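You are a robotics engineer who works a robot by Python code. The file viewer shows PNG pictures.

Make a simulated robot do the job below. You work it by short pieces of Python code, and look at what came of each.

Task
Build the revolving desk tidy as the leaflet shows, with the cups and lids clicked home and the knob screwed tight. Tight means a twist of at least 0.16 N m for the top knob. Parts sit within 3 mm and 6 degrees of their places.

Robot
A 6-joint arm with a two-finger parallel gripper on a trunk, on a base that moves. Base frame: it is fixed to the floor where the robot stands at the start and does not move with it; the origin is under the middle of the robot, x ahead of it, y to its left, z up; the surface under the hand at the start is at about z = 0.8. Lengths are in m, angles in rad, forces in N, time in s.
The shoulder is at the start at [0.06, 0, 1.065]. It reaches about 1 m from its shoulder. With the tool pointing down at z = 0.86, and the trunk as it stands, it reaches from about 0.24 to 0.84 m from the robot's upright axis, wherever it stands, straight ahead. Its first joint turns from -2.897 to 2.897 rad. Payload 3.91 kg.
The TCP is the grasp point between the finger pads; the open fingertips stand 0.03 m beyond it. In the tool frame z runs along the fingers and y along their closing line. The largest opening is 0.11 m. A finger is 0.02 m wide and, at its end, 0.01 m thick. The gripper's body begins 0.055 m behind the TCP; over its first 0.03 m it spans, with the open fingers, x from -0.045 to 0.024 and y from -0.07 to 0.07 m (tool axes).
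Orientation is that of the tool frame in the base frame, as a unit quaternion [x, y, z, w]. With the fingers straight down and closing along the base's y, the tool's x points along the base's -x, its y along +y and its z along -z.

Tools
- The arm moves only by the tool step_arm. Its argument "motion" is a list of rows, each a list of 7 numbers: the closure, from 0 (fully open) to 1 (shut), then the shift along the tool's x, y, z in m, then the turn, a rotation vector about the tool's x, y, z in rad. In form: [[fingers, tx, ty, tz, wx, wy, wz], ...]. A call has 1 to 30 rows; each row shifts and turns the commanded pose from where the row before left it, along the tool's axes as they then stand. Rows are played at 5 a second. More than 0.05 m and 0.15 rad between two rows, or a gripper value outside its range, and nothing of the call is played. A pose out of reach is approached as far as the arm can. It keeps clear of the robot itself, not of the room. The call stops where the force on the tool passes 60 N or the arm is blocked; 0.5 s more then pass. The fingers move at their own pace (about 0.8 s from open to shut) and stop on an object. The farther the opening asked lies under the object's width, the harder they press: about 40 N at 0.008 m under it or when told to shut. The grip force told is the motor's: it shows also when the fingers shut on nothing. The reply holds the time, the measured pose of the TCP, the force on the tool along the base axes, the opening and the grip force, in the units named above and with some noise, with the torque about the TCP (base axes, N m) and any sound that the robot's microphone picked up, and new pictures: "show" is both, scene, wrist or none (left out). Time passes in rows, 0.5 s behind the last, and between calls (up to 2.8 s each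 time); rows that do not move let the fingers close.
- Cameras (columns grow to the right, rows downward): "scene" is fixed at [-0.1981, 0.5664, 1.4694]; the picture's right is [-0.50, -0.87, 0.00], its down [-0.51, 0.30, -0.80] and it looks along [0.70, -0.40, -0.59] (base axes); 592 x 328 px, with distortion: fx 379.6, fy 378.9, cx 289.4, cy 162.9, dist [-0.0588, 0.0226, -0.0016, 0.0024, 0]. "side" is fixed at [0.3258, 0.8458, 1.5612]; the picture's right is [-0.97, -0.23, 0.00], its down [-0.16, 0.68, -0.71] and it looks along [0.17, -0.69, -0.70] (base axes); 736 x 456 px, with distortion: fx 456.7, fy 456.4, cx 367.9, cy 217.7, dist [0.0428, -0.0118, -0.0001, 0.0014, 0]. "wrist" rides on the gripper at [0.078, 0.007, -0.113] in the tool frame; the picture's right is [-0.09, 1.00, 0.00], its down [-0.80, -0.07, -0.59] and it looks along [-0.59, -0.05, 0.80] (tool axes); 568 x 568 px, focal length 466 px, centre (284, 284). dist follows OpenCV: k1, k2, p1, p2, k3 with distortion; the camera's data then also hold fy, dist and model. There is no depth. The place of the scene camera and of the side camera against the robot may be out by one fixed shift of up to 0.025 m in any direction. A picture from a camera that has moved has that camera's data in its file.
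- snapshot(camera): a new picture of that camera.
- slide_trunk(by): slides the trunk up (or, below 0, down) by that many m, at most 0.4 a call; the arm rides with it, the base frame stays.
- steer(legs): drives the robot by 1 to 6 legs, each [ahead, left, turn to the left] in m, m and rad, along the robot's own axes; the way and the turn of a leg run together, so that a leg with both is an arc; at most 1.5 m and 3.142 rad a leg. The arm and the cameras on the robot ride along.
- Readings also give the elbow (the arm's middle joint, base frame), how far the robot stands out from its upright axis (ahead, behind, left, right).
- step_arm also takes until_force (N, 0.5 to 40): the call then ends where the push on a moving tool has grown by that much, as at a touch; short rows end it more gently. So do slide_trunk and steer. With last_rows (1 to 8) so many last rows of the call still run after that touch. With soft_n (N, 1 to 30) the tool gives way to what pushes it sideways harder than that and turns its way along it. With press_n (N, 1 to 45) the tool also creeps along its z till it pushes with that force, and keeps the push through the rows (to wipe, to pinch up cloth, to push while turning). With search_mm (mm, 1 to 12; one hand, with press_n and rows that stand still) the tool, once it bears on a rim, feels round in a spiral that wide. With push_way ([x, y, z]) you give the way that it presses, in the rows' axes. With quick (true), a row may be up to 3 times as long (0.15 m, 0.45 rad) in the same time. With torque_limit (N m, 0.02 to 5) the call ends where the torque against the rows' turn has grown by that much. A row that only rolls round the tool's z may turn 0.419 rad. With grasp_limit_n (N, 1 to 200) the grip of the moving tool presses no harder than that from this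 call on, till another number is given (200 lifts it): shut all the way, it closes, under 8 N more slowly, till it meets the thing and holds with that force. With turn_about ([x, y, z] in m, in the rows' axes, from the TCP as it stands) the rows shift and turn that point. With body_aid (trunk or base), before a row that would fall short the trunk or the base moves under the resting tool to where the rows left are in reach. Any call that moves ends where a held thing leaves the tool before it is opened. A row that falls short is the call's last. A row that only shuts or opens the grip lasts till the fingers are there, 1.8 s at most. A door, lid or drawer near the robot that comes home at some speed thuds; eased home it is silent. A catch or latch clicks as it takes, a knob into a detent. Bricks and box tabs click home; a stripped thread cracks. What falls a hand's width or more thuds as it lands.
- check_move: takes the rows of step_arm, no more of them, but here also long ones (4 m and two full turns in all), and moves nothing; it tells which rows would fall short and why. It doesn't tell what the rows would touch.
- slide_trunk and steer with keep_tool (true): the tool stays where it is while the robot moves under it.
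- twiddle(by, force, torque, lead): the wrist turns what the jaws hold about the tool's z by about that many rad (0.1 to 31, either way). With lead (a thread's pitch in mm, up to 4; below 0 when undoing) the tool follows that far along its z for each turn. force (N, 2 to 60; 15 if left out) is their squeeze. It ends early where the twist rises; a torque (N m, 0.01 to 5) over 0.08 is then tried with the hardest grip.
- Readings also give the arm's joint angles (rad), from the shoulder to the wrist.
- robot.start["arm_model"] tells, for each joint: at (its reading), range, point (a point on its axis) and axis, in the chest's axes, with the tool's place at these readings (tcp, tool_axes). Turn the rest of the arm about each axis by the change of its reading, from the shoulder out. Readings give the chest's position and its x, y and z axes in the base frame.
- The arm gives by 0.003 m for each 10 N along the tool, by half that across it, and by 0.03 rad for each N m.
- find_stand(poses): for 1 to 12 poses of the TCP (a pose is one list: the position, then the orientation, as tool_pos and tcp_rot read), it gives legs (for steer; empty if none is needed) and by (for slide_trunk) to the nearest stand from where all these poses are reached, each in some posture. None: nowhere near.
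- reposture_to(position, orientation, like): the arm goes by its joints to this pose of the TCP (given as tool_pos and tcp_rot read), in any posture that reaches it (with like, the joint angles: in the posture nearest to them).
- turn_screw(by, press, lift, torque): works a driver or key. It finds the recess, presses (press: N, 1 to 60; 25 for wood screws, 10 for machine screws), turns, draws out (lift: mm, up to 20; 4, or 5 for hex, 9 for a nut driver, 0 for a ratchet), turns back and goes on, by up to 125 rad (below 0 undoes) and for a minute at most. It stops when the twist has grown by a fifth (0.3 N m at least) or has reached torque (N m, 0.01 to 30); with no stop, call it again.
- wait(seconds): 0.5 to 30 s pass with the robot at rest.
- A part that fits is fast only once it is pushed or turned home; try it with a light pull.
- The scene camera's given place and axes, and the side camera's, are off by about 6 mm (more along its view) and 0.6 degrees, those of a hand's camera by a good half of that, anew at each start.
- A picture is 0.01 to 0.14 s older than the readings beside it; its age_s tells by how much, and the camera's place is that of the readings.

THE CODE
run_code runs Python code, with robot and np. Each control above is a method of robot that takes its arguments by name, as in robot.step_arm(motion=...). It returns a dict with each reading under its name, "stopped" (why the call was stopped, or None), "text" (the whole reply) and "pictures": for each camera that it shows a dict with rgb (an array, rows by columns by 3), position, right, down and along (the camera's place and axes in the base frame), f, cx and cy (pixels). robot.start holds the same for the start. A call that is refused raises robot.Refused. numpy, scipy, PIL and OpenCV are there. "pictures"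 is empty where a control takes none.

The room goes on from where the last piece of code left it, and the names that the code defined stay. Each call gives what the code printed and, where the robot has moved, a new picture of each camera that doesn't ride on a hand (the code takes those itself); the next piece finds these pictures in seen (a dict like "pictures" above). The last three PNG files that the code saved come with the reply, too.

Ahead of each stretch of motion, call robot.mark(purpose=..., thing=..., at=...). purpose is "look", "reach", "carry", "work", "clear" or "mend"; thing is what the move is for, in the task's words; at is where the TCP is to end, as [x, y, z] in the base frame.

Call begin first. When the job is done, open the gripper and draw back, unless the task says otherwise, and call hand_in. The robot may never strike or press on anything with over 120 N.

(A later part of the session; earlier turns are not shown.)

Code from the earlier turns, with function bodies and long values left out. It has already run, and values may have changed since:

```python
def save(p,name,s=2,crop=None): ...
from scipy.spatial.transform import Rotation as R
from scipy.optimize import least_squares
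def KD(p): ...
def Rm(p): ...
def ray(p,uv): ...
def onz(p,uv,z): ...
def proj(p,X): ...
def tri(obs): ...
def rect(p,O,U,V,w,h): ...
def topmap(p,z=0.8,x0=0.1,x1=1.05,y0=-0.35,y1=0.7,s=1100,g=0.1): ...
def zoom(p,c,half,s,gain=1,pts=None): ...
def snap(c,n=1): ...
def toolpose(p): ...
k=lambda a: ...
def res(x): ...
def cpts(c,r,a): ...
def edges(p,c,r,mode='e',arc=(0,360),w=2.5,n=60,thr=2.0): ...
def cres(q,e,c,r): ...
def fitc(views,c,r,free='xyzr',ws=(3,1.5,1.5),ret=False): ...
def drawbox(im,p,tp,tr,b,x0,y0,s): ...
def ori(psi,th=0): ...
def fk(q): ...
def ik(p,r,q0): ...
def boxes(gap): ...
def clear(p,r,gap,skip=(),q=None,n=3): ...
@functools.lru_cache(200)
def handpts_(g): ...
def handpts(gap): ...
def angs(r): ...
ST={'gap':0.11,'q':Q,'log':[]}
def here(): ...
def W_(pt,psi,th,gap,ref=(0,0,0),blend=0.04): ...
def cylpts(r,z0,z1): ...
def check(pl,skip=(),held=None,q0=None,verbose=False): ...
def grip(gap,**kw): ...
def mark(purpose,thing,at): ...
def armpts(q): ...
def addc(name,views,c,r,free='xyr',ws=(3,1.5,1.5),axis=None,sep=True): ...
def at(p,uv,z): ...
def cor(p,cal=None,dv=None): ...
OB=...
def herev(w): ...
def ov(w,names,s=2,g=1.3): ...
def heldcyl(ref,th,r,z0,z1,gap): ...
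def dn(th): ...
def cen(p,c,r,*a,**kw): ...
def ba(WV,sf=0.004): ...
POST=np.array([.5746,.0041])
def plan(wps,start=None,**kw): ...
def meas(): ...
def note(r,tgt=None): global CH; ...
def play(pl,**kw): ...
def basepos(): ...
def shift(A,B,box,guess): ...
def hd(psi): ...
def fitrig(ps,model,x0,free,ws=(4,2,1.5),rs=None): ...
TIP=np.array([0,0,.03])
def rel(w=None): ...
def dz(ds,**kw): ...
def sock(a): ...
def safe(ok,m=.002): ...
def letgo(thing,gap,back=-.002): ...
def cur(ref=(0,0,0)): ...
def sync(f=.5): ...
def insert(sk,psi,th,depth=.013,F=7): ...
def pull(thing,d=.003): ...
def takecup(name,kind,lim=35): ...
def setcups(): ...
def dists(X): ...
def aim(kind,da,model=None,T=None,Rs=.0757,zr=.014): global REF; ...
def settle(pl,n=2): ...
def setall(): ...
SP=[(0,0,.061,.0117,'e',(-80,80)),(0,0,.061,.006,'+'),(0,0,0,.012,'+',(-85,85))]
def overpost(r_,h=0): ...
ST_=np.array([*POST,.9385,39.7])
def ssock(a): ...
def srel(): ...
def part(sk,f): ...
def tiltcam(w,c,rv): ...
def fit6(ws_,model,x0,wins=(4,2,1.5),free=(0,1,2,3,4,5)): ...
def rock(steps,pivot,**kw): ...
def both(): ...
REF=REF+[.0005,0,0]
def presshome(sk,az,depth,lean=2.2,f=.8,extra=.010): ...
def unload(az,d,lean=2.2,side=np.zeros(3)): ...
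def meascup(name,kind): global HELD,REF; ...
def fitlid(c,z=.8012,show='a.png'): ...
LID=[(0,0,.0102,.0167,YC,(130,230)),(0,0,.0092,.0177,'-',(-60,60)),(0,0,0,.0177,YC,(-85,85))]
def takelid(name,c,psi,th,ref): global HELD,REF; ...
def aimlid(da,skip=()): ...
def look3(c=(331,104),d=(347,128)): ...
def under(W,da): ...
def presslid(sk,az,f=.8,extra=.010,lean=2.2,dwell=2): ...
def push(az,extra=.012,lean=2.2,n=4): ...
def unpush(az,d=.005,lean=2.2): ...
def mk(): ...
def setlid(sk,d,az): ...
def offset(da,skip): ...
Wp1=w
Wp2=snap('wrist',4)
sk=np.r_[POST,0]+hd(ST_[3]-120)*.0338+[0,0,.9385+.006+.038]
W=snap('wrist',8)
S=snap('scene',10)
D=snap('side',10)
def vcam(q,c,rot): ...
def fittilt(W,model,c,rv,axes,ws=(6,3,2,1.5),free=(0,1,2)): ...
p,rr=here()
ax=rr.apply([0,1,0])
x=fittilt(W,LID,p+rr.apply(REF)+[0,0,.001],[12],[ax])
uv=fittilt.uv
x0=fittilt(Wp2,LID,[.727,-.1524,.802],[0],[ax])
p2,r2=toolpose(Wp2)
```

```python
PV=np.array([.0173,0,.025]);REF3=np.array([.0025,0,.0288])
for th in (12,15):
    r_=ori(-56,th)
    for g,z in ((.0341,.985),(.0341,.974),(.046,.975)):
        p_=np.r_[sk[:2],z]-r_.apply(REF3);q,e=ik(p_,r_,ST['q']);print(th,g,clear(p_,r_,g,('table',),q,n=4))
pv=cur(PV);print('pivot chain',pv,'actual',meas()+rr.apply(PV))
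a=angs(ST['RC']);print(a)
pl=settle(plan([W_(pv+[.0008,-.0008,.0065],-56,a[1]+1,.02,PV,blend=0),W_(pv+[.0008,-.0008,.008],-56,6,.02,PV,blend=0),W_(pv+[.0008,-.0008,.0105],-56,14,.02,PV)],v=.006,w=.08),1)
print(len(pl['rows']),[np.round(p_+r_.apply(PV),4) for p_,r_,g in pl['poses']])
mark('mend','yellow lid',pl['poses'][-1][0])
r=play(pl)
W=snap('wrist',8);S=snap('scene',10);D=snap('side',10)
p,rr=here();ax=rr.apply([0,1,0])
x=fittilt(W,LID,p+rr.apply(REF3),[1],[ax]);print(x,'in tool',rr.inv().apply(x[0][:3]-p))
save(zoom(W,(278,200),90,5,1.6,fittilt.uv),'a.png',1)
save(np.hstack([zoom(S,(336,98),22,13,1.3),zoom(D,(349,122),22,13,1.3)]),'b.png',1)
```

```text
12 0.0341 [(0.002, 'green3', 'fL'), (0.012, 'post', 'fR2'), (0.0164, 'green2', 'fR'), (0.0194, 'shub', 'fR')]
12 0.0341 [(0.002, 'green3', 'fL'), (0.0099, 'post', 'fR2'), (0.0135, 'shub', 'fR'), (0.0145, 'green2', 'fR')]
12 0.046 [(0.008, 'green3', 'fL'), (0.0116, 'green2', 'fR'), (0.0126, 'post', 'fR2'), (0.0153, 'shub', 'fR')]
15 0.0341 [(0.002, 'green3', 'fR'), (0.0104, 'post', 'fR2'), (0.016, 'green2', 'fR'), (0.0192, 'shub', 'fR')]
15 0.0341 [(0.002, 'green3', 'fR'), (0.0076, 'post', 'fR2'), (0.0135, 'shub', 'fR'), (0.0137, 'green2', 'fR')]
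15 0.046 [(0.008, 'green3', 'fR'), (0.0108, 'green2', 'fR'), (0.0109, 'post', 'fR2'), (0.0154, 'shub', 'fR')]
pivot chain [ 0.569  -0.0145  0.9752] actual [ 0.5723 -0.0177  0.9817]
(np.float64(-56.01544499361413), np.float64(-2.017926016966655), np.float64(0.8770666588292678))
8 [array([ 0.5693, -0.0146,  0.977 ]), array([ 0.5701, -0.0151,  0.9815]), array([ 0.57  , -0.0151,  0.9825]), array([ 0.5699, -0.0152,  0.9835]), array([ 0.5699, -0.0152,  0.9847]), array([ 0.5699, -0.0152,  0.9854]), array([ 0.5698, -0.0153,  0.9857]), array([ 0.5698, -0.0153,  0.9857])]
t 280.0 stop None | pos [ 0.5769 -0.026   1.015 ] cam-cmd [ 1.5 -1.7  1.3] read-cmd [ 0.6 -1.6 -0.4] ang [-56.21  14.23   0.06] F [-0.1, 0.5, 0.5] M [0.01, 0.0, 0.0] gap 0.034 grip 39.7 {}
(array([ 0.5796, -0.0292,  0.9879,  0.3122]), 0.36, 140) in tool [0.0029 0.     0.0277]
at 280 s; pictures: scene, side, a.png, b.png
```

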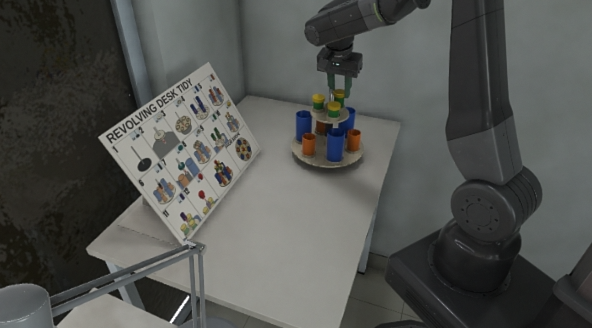

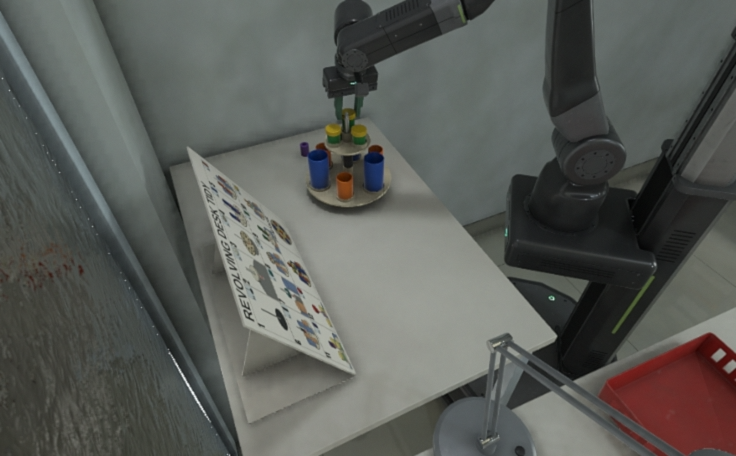

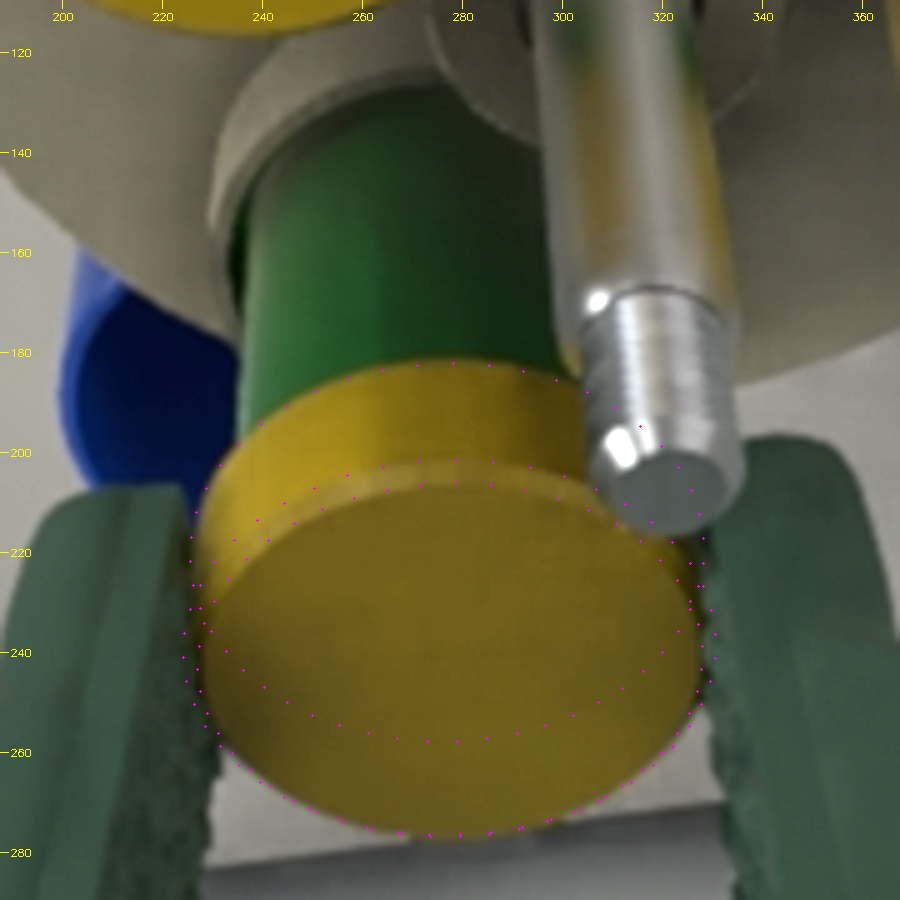

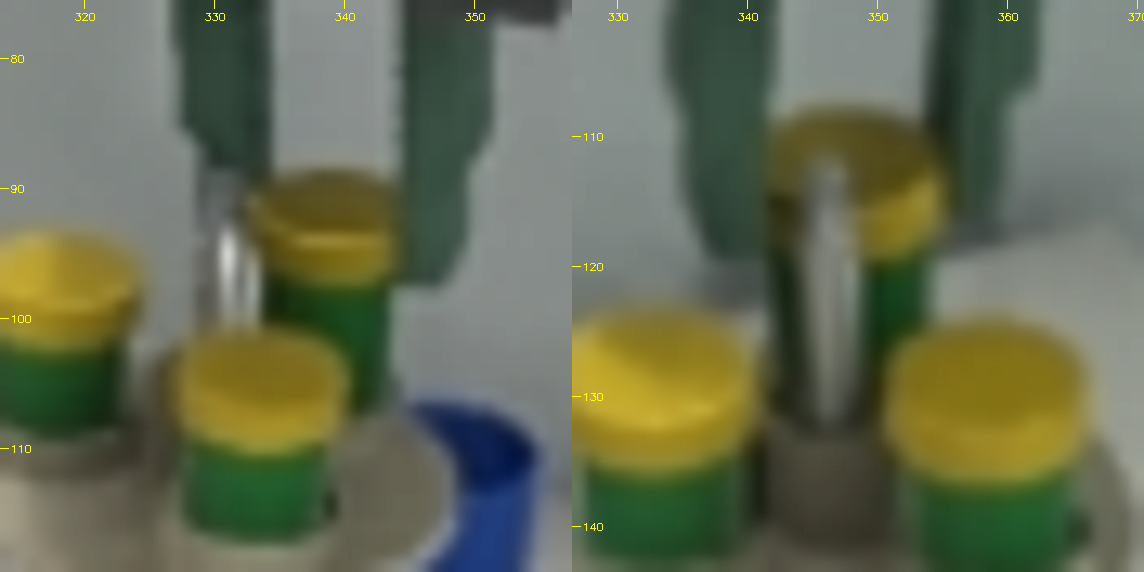

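```python
REF=np.array([.0025,0,.0286])
TM=[(.0338,a,.0155,.0172,'r',(-90,90)) for a in (0,120,240)]+[(0,0,.0295,.0118,'e',(-80,80)),(0,0,.0295,.006,'+',(-100,100)),(.0338,240,.0055,.018,'e',(-70,70)),(.0338,0,.0055,.018,'e',(-70,70))]
x=fitrig([W],TM,ST_+[0,0,.001,0],'xya',ws=(6,4,2));print(x,x[0][:3]+hd(x[0][3]-120)*.0338)
x=fitrig([W],TM,x[0],'xyza',ws=(2,1.5));t=x[0][:3]+hd(x[0][3]-120)*.0338+[0,0,.0435];print(x,t)
b=p+rr.apply(REF);print('lid',b,np.round((t-b)*1e3,1))
a=np.linspace(0,6.28,60)
save(zoom(W,(300,150),140,3.5,1.8,proj(cor(W),np.vstack([fitrig.pts,cpts(t,.015,a),cpts(t-[0,0,.014],.015,a)]))),'a.png',1)
save(zoom(W,(260,165),50,9,2.2,proj(cor(W),np.vstack([fitrig.pts,cpts(t,.015,a),cpts(t-[0,0,.014],.015,a)]))),'b.png',1)
```

```text
(array([ 0.5736,  0.0041,  0.9395, 40.0795,  0.    ]), 0.48, 219) [ 0.5796 -0.0291  0.9395]
(array([ 0.5741,  0.0038,  0.9382, 40.1829,  0.    ]), 0.27, 201) [ 0.5801 -0.0295  0.9817]
lid [ 0.5799 -0.0297  0.9871] [ 0.2  0.2 -5.4]
at 280 s; pictures: a.png, b.png
```

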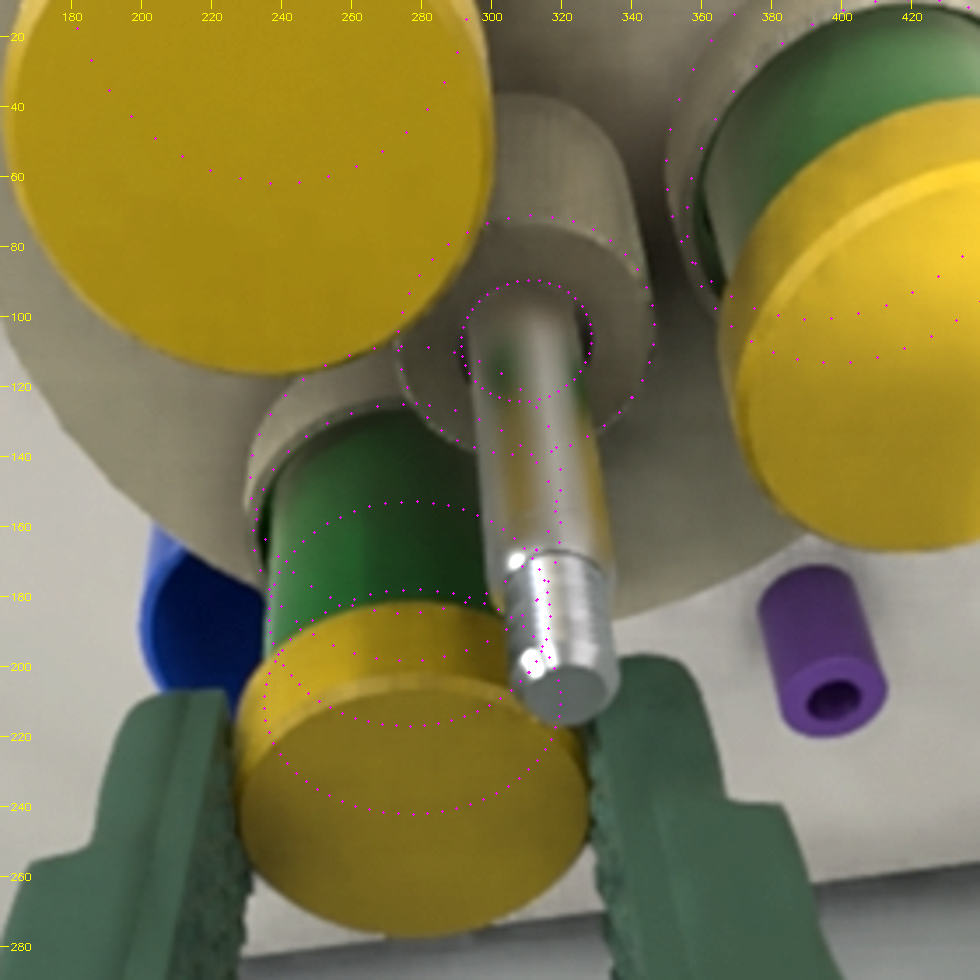

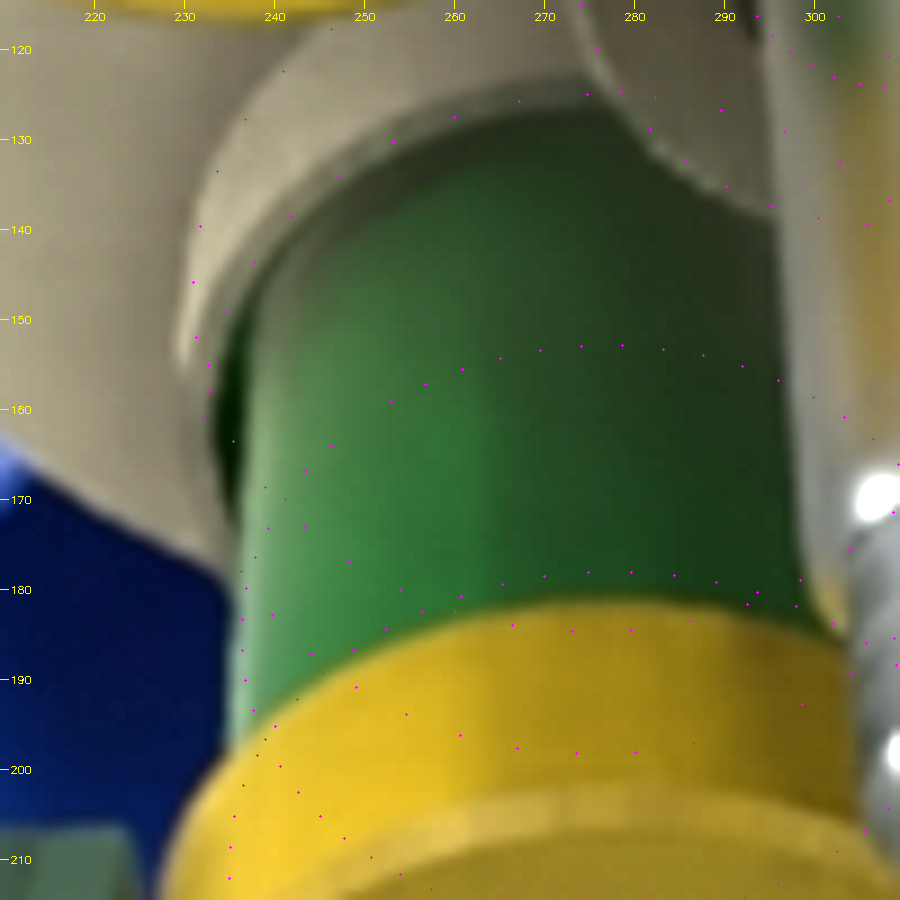

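```python
Wprev=W
r=dz([.005,0])
W=snap('wrist',8);p,rr=here();b=p+rr.apply(REF)
x=fitrig([W],TM,ST_+[0,0,0,0],'xya',ws=(6,4,2));print(x,x[0][:3]+hd(x[0][3]-120)*.0338)
x=fitrig([W],TM,x[0],'xyza',ws=(2,1.5));t=x[0][:3]+hd(x[0][3]-120)*.0338+[0,0,.0435];print(x,t)
print('lid',b,np.round((t-b)*1e3,1))
save(zoom(W,(270,175),55,8,2.2,proj(cor(W),np.vstack([fitrig.pts,cpts(t,.015,a),cpts(b,.0177,a)]))),'b.png',1)
```

```text
t 280.6 stop None | pos [ 0.5763 -0.027   1.0199] cam-cmd [ 0.7 -2.4  1.4] read-cmd [ 0.1 -2.9 -0.6] ang [-56.17  14.17  -0.01] F [0.1, 0.5, 0.7] M [0.03, 0.0, 0.02] gap 0.034 grip 39.5 {}
(array([ 0.5736,  0.0032,  0.9385, 40.1771,  0.    ]), 0.35, 220) [ 0.5796 -0.0301  0.9385]
(array([ 0.5736,  0.0032,  0.9386, 40.175 ,  0.    ]), 0.34, 214) [ 0.5796 -0.03    0.9821]
lid [ 0.5791 -0.0303  0.9922] [  0.4   0.3 -10.1]
at 281 s; pictures: scene, side, b.png
```

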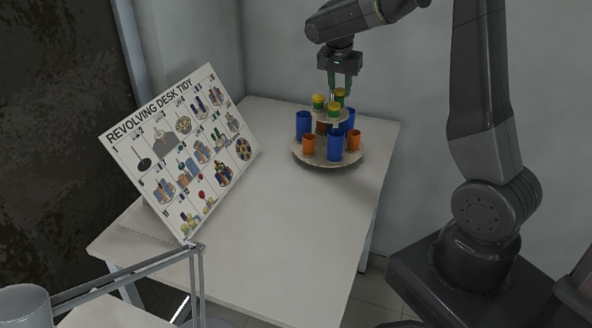

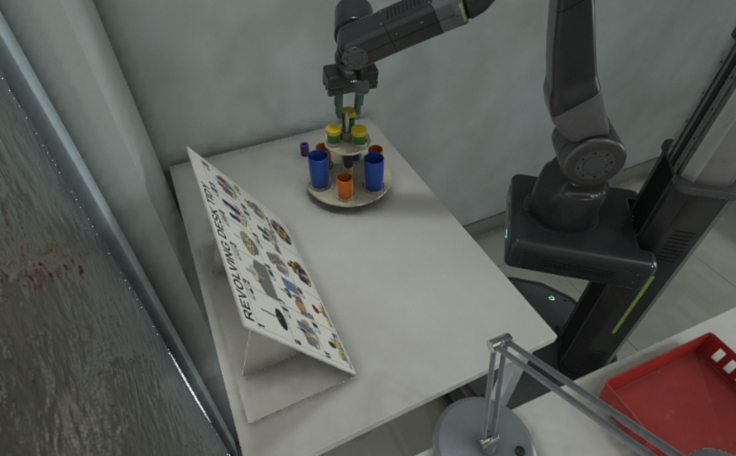

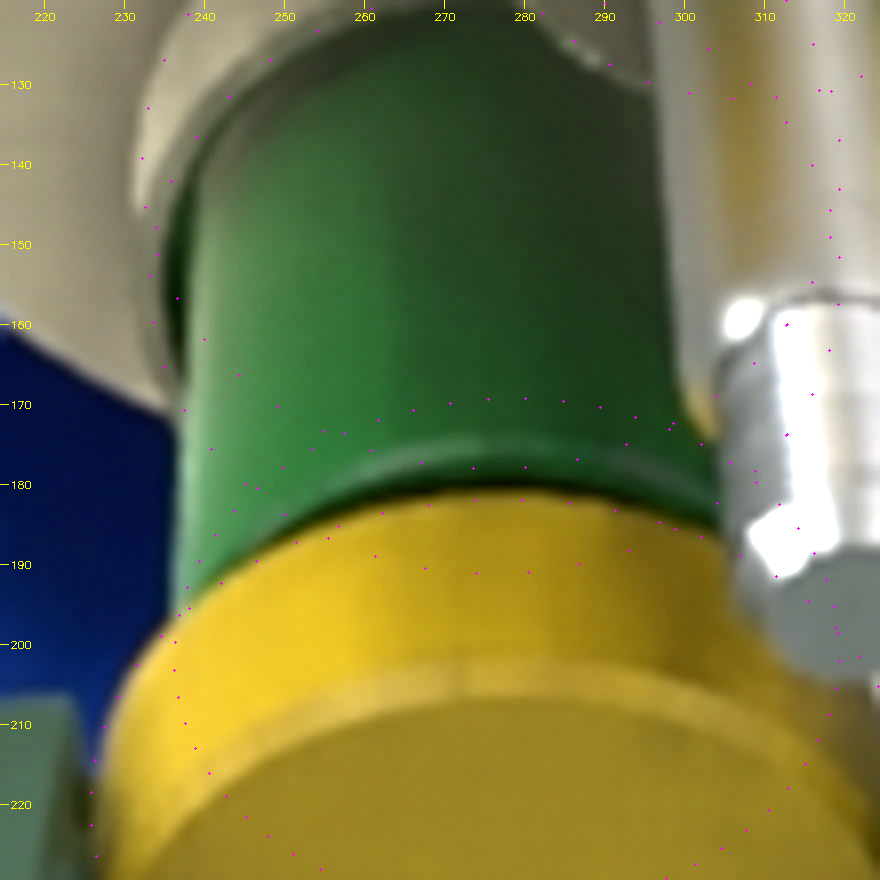

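```python
REF=np.array([.0019,0,.0296]);b=p+rr.apply(REF)
t0=t.copy()
for z in (.9822,.9832,.9842):
    y=fitc([(W,(0,1,0),(-35,35))],np.r_[t0[:2]+hd(-56)[:2]*(.0021-(z-.9821)*.88),z],.013,'xy',ws=(1.5,1.2))
    y2=fitc([(W,'r',(-45,45))],y[0][:3],.0143,'xy',ws=(2,1.5))
    d=(y[0][:3]+y2[0][:3])/2-b
    print(z,y,y2,'along %.1f lat %.1f'%(d@hd(-56)*1e3,d@hd(34)*1e3))
    if z==.9832:RIM=(y[0][:3]+y2[0][:3])/2
Wr=W;DR=RIM-t0;print(DR)
save(zoom(W,(270,175),55,8,2.2,proj(cor(W),np.vstack([cpts(RIM,.015,a),cpts(RIM,.013,a),cpts(RIM-[0,0,.015],.015,a),cpts(b,.0179,a)]))),'b.png',1)
```

```text
0.9822 (array([ 0.5807, -0.0315,  0.9822,  0.013 ]), 0.1, 35) (array([ 0.5803, -0.0315,  0.9822,  0.0143]), 0.11, 60) along 1.0 lat 0.5
0.9832 (array([ 0.5803, -0.0309,  0.9832,  0.013 ]), 0.1, 35) (array([ 0.5799, -0.0309,  0.9832,  0.0143]), 0.1, 60) along 0.2 lat 0.5
0.9842 (array([ 0.5798, -0.0302,  0.9842,  0.013 ]), 0.08, 34) (array([ 0.5795, -0.0302,  0.9842,  0.0143]), 0.1, 60) along -0.6 lat 0.5
[ 0.0005 -0.0008  0.0011]
at 281 s; pictures: b.png
```

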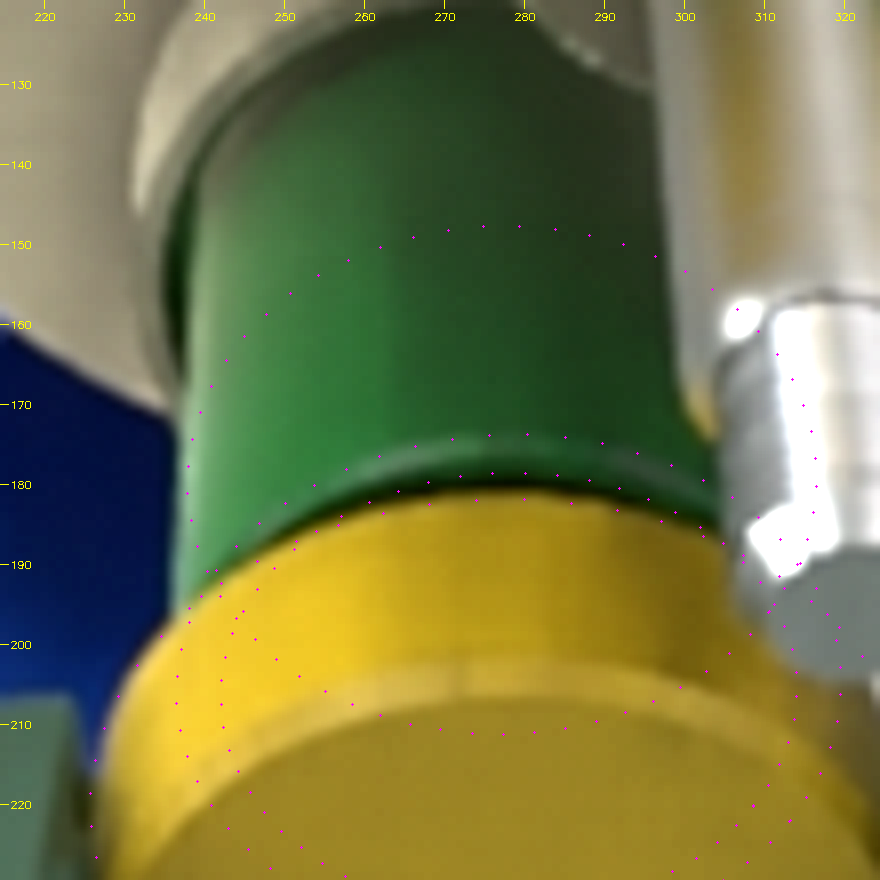

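```python
def off3():
    W=snap('wrist',8);p,rr=here();b=p+rr.apply(REF)
    x=fitrig([W],TM,ST_+[0,0,0,0],'xya',ws=(6,4,2));x=fitrig([W],TM,x[0],'xyza',ws=(2,1.5));t=x[0][:3]+hd(x[0][3]-120)*.0338+[0,0,.0435]+DR;pts=fitrig.pts
    y=fittilt(W,LID,b+[0,0,.001],[0],[rr.apply([0,1,0])])
    d=t-b;print('tray',x,'\nlid',b,'off',np.round(d*1e3,1),'along %.1f lat %.1f'%(d@hd(-56)*1e3,d@hd(34)*1e3),'tilt %.1f'%y[0][3],rr.inv().apply(y[0][:3]-p))
    save(zoom(W,(280,185),100,4,1.8,np.vstack([proj(cor(W),pts),fittilt.uv])),'b.png',1);return d
mark('mend','yellow lid',meas()-[0,0,.011])
r=dz([[.0002,.0002,-.002],-.0025,-.002,-.0012,-.0012,-.0012,-.001],until_force=3)
d=off3()
```

```text
t 282.4 stop None | pos [ 0.5768 -0.0265  1.0076] cam-cmd [ 0.3 -1.8 -0.9] read-cmd [ 1.1 -2.9 -0.7] ang [-56.13  14.11   0.05] F [0.3, -1.0, -0.5] M [0.0, -0.01, -0.01] gap 0.034 grip 39.9 {}
tray (array([ 0.5742,  0.0035,  0.9365, 41.6729,  0.    ]), 0.43, 218) 
lid [ 0.5794 -0.0302  0.9779] off [ 2.2 -0.2  3.2] along 1.4 lat 1.7 tilt 1.3 [0.0035 0.0003 0.0269]
at 282 s; pictures: scene, side, b.png
```

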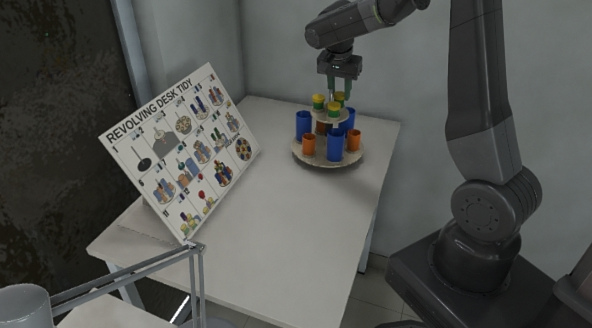

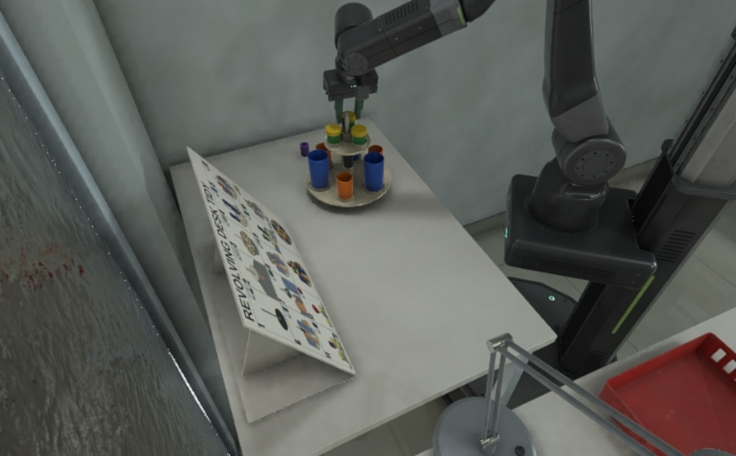

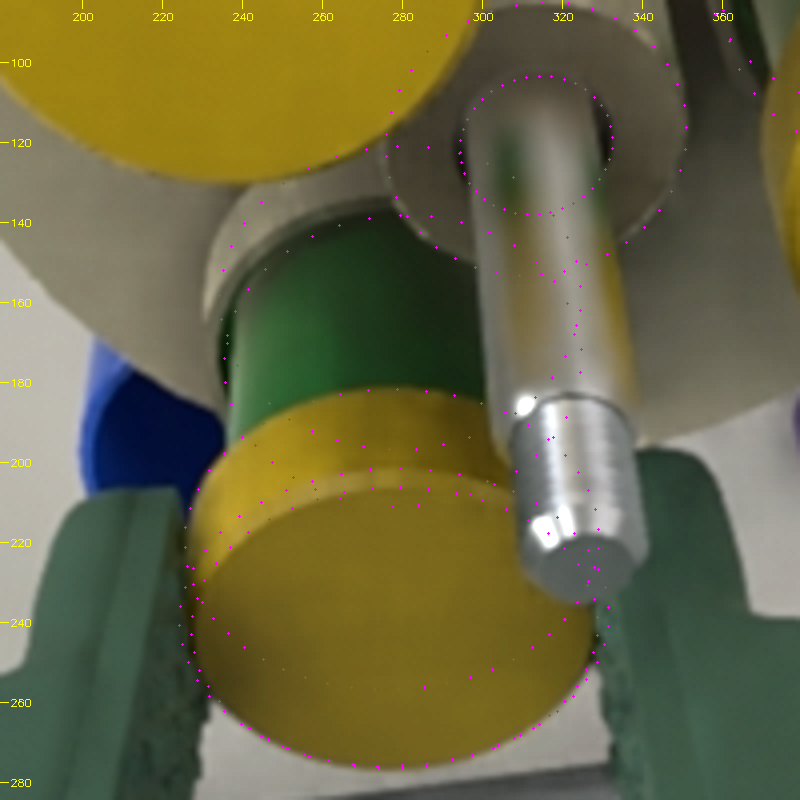

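```python
r=push(-79.5,.011,lean=1.8,n=4)
d=off3()
```

```text
t 283.4 stop None | pos [ 0.5778 -0.028   1.0041] cam-cmd [ 2.  -1.7  7.3] read-cmd [ 0.9 -2.9  5.5] ang [-55.89  12.68   1.18] F [-0.6, 0.7, 12.0] M [0.04, 0.07, 0.06] gap 0.034 grip 40.3 {'heard': 'snap'}
lid foot [ 0.5806 -0.0315  0.9748]
tray (array([ 0.5751,  0.0039,  0.9393, 39.8486,  0.    ]), 0.35, 168) 
lid [ 0.5815 -0.0308  0.9754] off [-0.   0.5  8.6] along -0.4 lat 0.2 tilt 2.7 [0.0036 0.0002 0.0268]
at 283 s; pictures: scene, side, b.png
```

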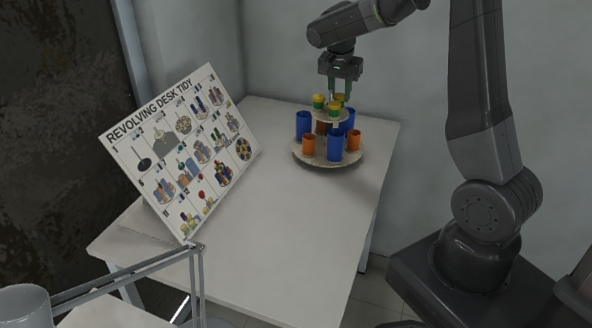

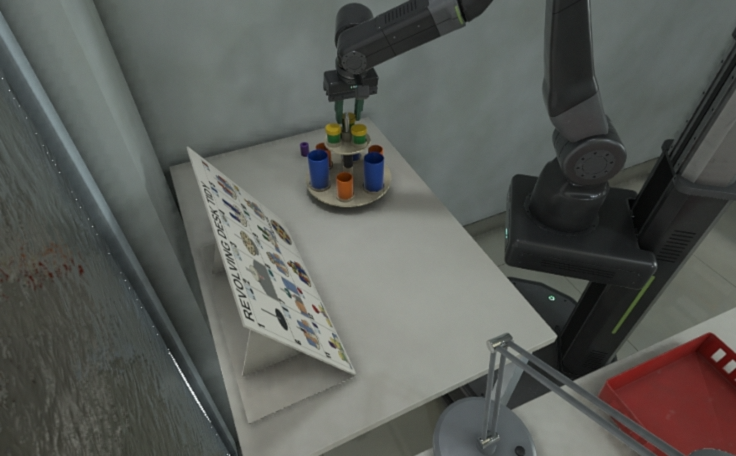

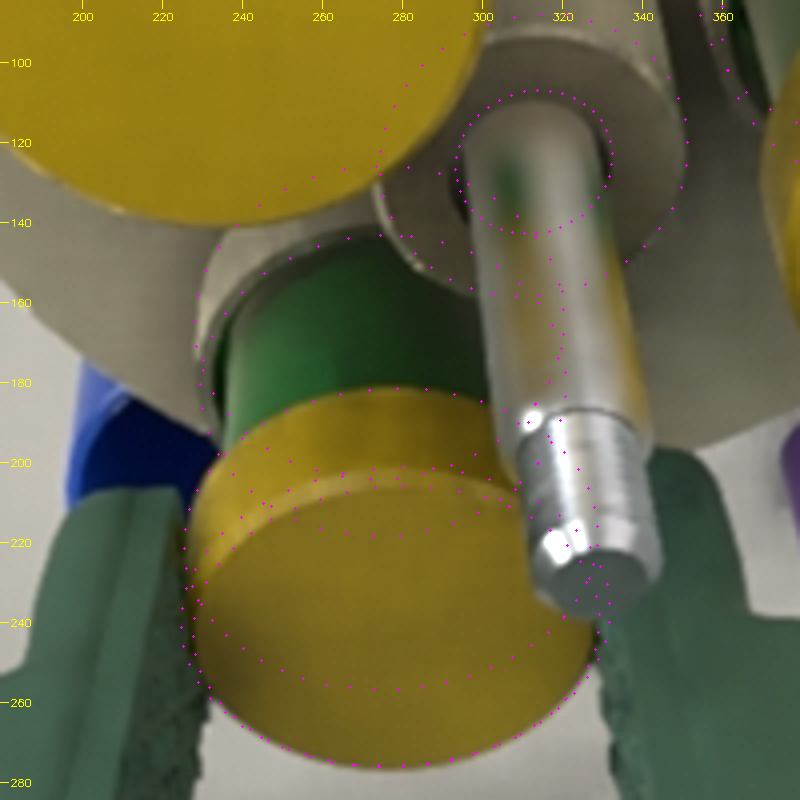

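```python
mark('clear','yellow lid',ST['PC']+[0,0,.06])
r=unpush(-79.5,lean=1.8)
grip(.046);sync(.5)
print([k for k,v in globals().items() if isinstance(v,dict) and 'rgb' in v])
print(SP)
for w_ in ([Wp1],[Wp2],[Wp1,Wp2]):
    PM=[(0,0,.033,.012,'e',(100,260)),(0,0,.033,.006,'e',(-120,120)),(0,0,0,.012,'e',(-80,80))]
    x=fitrig(w_,PM,[.7266,-.0957,.8012,0],'xy',ws=(9,5,2));print(x,fitrig(w_,PM,x[0],'xyz',ws=(2,1.5)))
f=fitc([(Wp1,'e',(-80,80)),(Wp2,'e',(-80,80))],x[0][:3],.012,'xyr',ws=(3,2,1.5));print('foot',f)
g=fitc([(Wp1,'e',(100,260)),(Wp2,'e',(100,260))],f[0][:3]+[0,0,.033],f[0][3],'z',ws=(5,2,1.5));print('top',g)
h=fitc([(Wp1,'e',(-120,120)),(Wp2,'e',(-120,120))],g[0][:3],.006,'zr',ws=(3,2,1.5));print('hole',h)
a=np.linspace(0,6.28,50)
save(zoom(Wp1,(366,90),70,5,2,proj(cor(Wp1),np.vstack([cpts(v[0][:3],v[0][3],a) for v in (f,g,h)]))),'a.png',1)
S=snap('scene',16)
save(zoom(S,(182,152),95,6,1.2),'b.png',1)
```

```text
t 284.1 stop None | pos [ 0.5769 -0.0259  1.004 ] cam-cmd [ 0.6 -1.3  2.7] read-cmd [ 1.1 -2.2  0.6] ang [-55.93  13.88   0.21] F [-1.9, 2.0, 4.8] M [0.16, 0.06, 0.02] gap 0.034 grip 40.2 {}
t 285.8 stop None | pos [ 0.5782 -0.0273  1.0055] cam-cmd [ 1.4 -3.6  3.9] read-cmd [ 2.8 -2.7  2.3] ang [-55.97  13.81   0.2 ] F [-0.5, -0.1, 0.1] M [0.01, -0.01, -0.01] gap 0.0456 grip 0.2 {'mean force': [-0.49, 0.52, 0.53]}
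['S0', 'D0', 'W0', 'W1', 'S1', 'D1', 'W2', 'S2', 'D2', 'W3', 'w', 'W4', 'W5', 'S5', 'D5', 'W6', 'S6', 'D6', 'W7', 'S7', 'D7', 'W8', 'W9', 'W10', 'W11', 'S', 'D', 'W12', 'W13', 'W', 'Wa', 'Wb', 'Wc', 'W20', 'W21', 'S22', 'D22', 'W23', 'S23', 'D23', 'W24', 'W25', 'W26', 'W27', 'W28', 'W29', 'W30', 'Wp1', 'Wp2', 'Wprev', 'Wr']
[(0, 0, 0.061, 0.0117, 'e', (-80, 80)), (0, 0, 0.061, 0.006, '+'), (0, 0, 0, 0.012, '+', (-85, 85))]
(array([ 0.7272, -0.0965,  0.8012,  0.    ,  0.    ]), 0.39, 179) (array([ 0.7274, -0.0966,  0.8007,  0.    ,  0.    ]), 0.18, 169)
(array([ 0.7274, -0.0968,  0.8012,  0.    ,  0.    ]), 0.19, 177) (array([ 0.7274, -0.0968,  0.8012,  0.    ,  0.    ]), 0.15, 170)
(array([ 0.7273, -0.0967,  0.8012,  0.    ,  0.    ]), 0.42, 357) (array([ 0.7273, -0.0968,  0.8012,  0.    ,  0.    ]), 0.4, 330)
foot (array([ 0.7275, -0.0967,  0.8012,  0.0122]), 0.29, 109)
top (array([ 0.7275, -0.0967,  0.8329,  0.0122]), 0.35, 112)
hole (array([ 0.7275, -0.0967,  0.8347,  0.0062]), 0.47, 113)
at 286 s; pictures: scene, side, a.png, b.png
```

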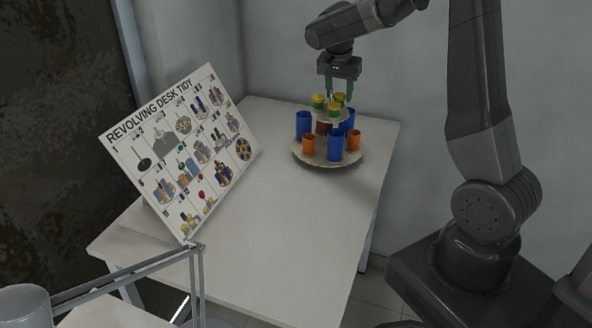

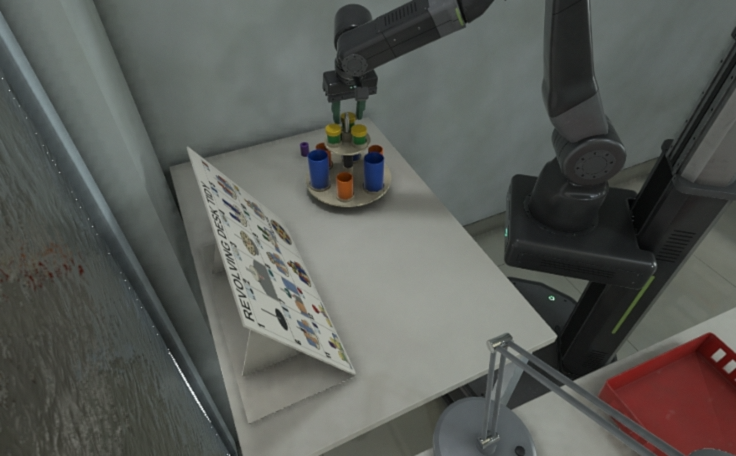

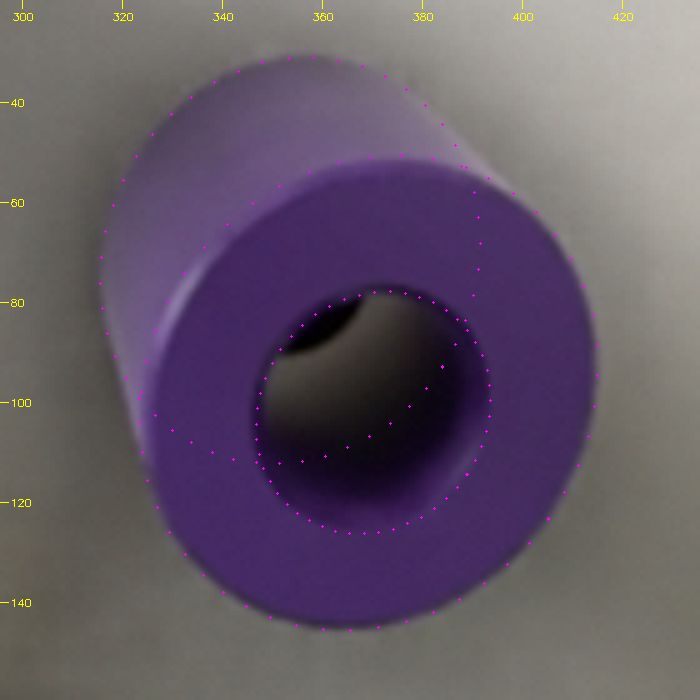

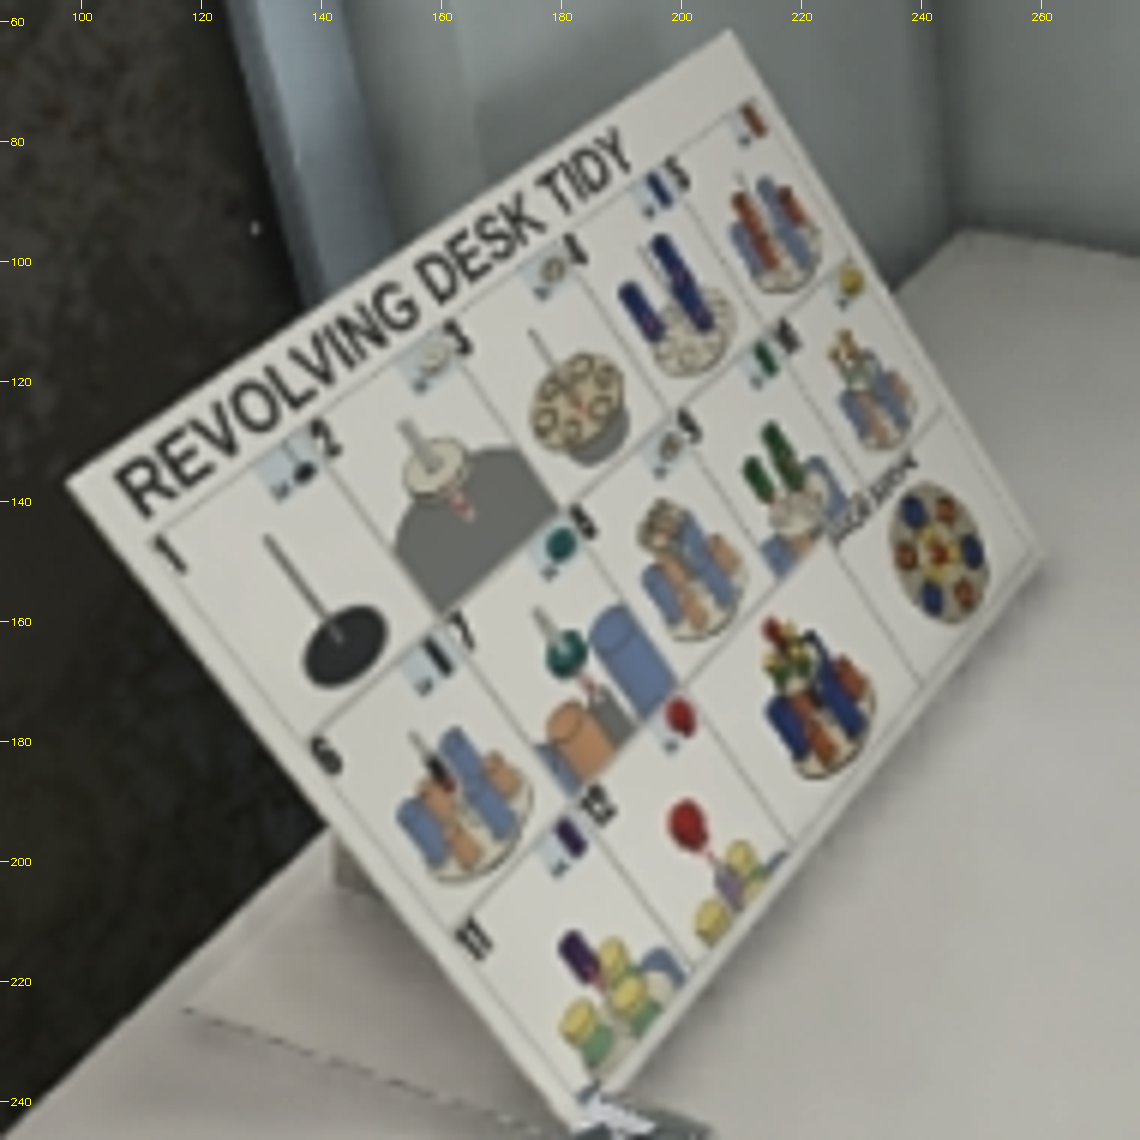

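```python
ST_[3]=40.2
for nm,da in (('green2',0),('green1',120),('green3',240)):
    OB[nm]=[*(np.r_[POST,0]+hd(ST_[3]+da)*.0338)[:2],.0177,.9445,.987]
c=np.array([.7274,-.0967]);OB['purple']=[*c,.0122,.8012,.8342];psi=-25
t=cur(TIP)
pl=settle(plan([W_(t+[0,0,.04],-56,10,.046,TIP,blend=.018),W_([c[0]-.012,c[1]+.004,1.0],psi,0,.044,TIP,blend=.07),W_([*c,.842],psi,0,.044,TIP)]),1)
ok=check(pl,skip=('table',));safe(ok,.001)
mark('reach','purple spacer',[*c,.8537])
r=play(pl)
w=snap('wrist',5);p,rr=here()
x=fitrig([w],PM,[*c,.8012,0],'xy',ws=(9,5,2));y=fitrig([w],PM,x[0],'xyz',ws=(2,1.5));print(x,y,'tip',p+rr.apply(TIP))
save(zoom(w,(278,190),90,4,1.6,proj(cor(w),fitrig.pts)),'a.png',1)
```

```text
rows 13 ikerr 0.0000 maxdq 0.16 min|q6| 1.05 qend [ 0.04  1.07  0.    0.88 -0.    1.19  0.39]
   [(0.0044, 'green3', 'fR', 0), (0.0127, 'purple', 'fL', 11), (0.013, 'post', 'fR2', 0), (0.0132, 'green2', 'fR', 0), (0.0218, 'shub', 'fR', 0), (0.0311, 'stray', 'fL', 0)]
t 288.4 stop None | pos [ 0.7277 -0.097   0.8691] cam-cmd [ 0.9 -0.2 -3. ] read-cmd [-0.3 -0.1 -3.6] ang [-25.21   0.26   0.05] F [0.6, -0.3, 0.4] M [-0.03, 0.01, 0.01] gap 0.0456 grip 0.1 {}
(array([ 0.7277, -0.0962,  0.8012,  0.    ,  0.    ]), 0.39, 180) (array([ 0.7283, -0.0966,  0.7995,  0.    ,  0.    ]), 0.21, 180) tip [ 0.7284 -0.0969  0.8391]
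at 288 s; pictures: scene, side, a.png
```

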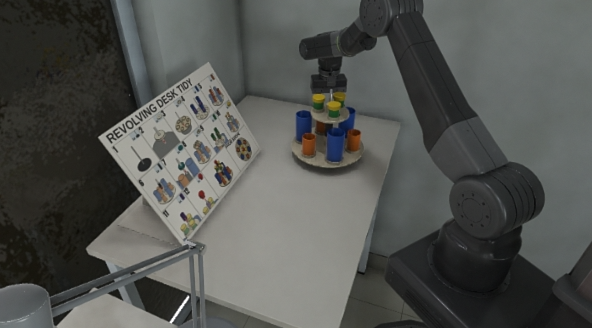

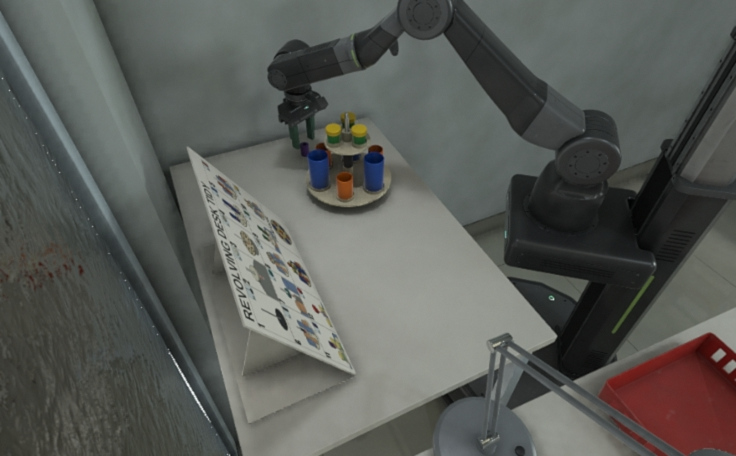

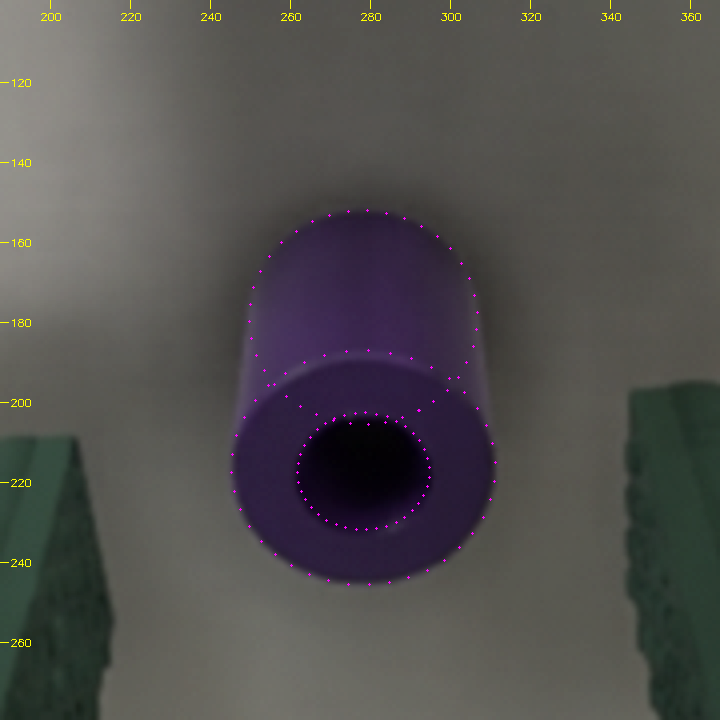

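```python
ST['PC']=meas()+[0,0,.0004]
ST['gap']=.038;r=dz([-.006,-.006,-.0035],until_force=5)
r=grip(.01,grasp_limit_n=45)
w=snap('wrist',5);p,rr=here()
x=fitrig([w],PM,[*c,.8012,0],'xy',ws=(9,5,2));y=fitrig([w],PM,x[0],'xyz',ws=(2,1.5));print(x,y,'tip',p+rr.apply(TIP))
print(rr.inv().apply(x[0][:3]-p),rr.inv().apply(y[0][:3]-p))
z=fittilt(w,PM,y[0][:3],[0],[rr.apply([0,1,0])],ws=(2,1.5));print(z)
save(zoom(w,(278,205),90,4,1.6,proj(cor(w),fitrig.pts)),'a.png',1)
```

```text
t 289.5 stop None | pos [ 0.7265 -0.0974  0.8541] cam-cmd [-1.7 -0.6  0. ] read-cmd [-0.7  0.1 -0.7] ang [-25.2    0.2   -0.02] F [0.1, -0.2, -0.3] M [0.0, -0.01, 0.0] gap 0.0381 grip 0.0 {}
t 290.0 stop None | pos [ 0.7266 -0.097   0.8542] cam-cmd [-1.6 -0.1  0.2] read-cmd [-0.6  0.4 -0.6] ang [-25.2    0.14  -0.03] F [0.6, -0.4, -0.2] M [0.02, 0.01, 0.01] gap 0.0228 grip 40.1 {'mean force': [-0.38, 0.21, 0.06]}
(array([ 0.7254, -0.0968,  0.8012,  0.    ,  0.    ]), 0.54, 178) (array([ 0.7259, -0.0971,  0.7998,  0.    ,  0.    ]), 0.23, 174) tip [ 0.7262 -0.0972  0.8242]
[0.0009 0.     0.053 ] [0.0003 0.     0.0544]
(array([ 0.7263, -0.0974,  0.7984,  1.1864]), 0.19, 177)
at 290 s; pictures: scene, side, a.png
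```

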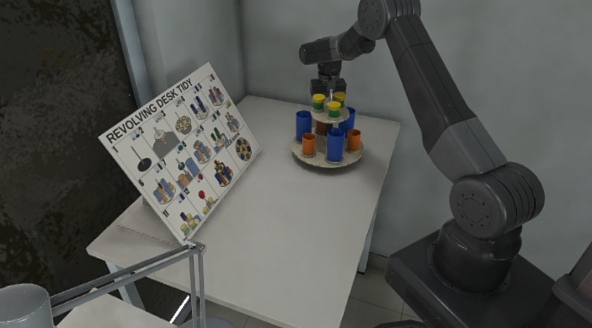

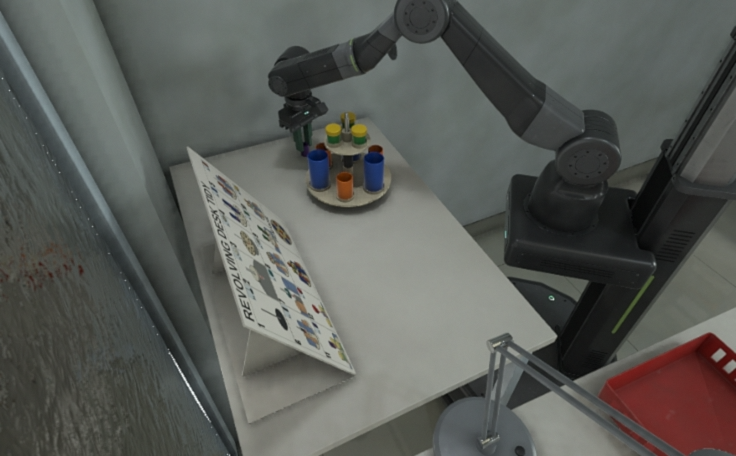

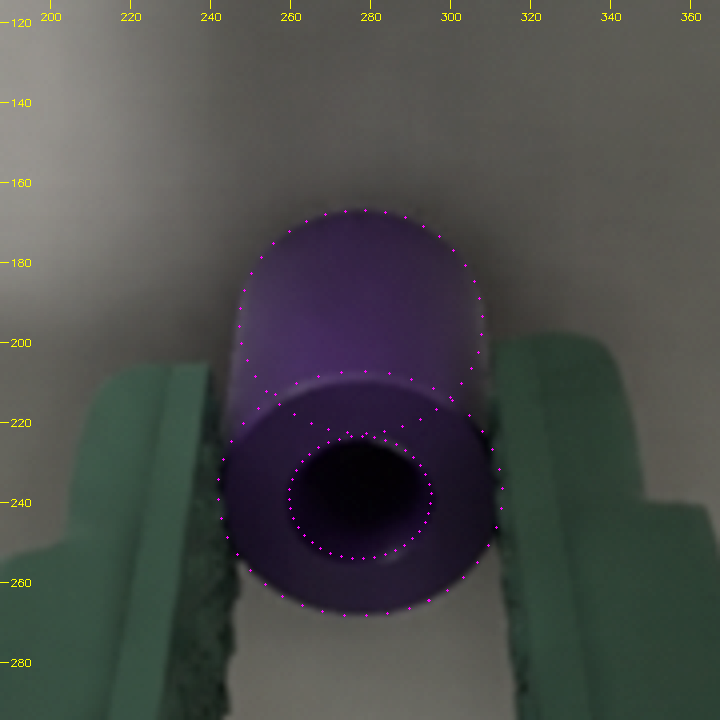

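```python
REF=np.array([.0006,0,.0536]);HELD=heldcyl(REF,0,.012,0,.033,.024);del OB['purple'];sync(.4)
b=cur(REF);psi2=-5
pl=settle(plan([W_(b+[0,0,.08],psi,0,.01,REF,blend=.03),W_([.69,-.072,1.062],-15,0,.01,REF,blend=.06),W_([*POST,1.068],psi2,0,.01,REF,blend=.02),W_([*POST,1.036],psi2,0,.01,REF)]),2)
ok=check(pl,held=HELD,skip=('table',));safe(ok,.003)
mark('carry','purple spacer',[*POST,.968+.0536])
r=play(pl)
W,S,D,b=overpost(.012,.033)
a=np.linspace(0,6.28,40)
P_=np.vstack([cpts([*POST,1.0155],.003,a),cpts([*POST,1.002],.005,a),cpts([*POST,.968],.006,a),cpts([*POST,.968],.012,a)])
save(np.hstack([zoom(Wr,(315,150),70,4,1.3,proj(cor(Wr),P_)),zoom(ST['W'],(308,135),70,4,1.3,proj(cor(ST['W']),P_))]),'c.png',1)
save(zoom(W,(272,140),70,7,1.6,proj(cor(W),np.vstack([P_,cpts(b,.012,a)]))),'a.png',1)
```

```text
rows 15 ikerr 0.0000 maxdq 0.12 min|q6| 1.19 qend [-0.14  0.5   0.    1.24 -0.    1.4   0.23]
   [(0.0211, 'post', 'held', 12), (0.0362, 'green3', 'cam', 0), (0.0406, 'stray', 'cam', 0), (0.0447, 'post', 'fL', 12), (0.0492, 'green1', 'held', 12), (0.0492, 'green2', 'held', 12)]
t 293.1 stop None | pos [0.5775 0.0041 1.0879] cam-cmd [ 2.   0.5 -1.3] read-cmd [ 2.5 -0.1 -2.9] ang [-4.93 -0.01  0.23] F [-0.2, 0.5, -0.4] M [0.03, 0.0, -0.02] gap 0.0229 grip 39.9 {'mean force': [0.14, 0.28, -0.59]}
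foot [0.5766 0.0048 1.0347]
at 293 s; pictures: scene, side, b.png, c.png, a.png
```

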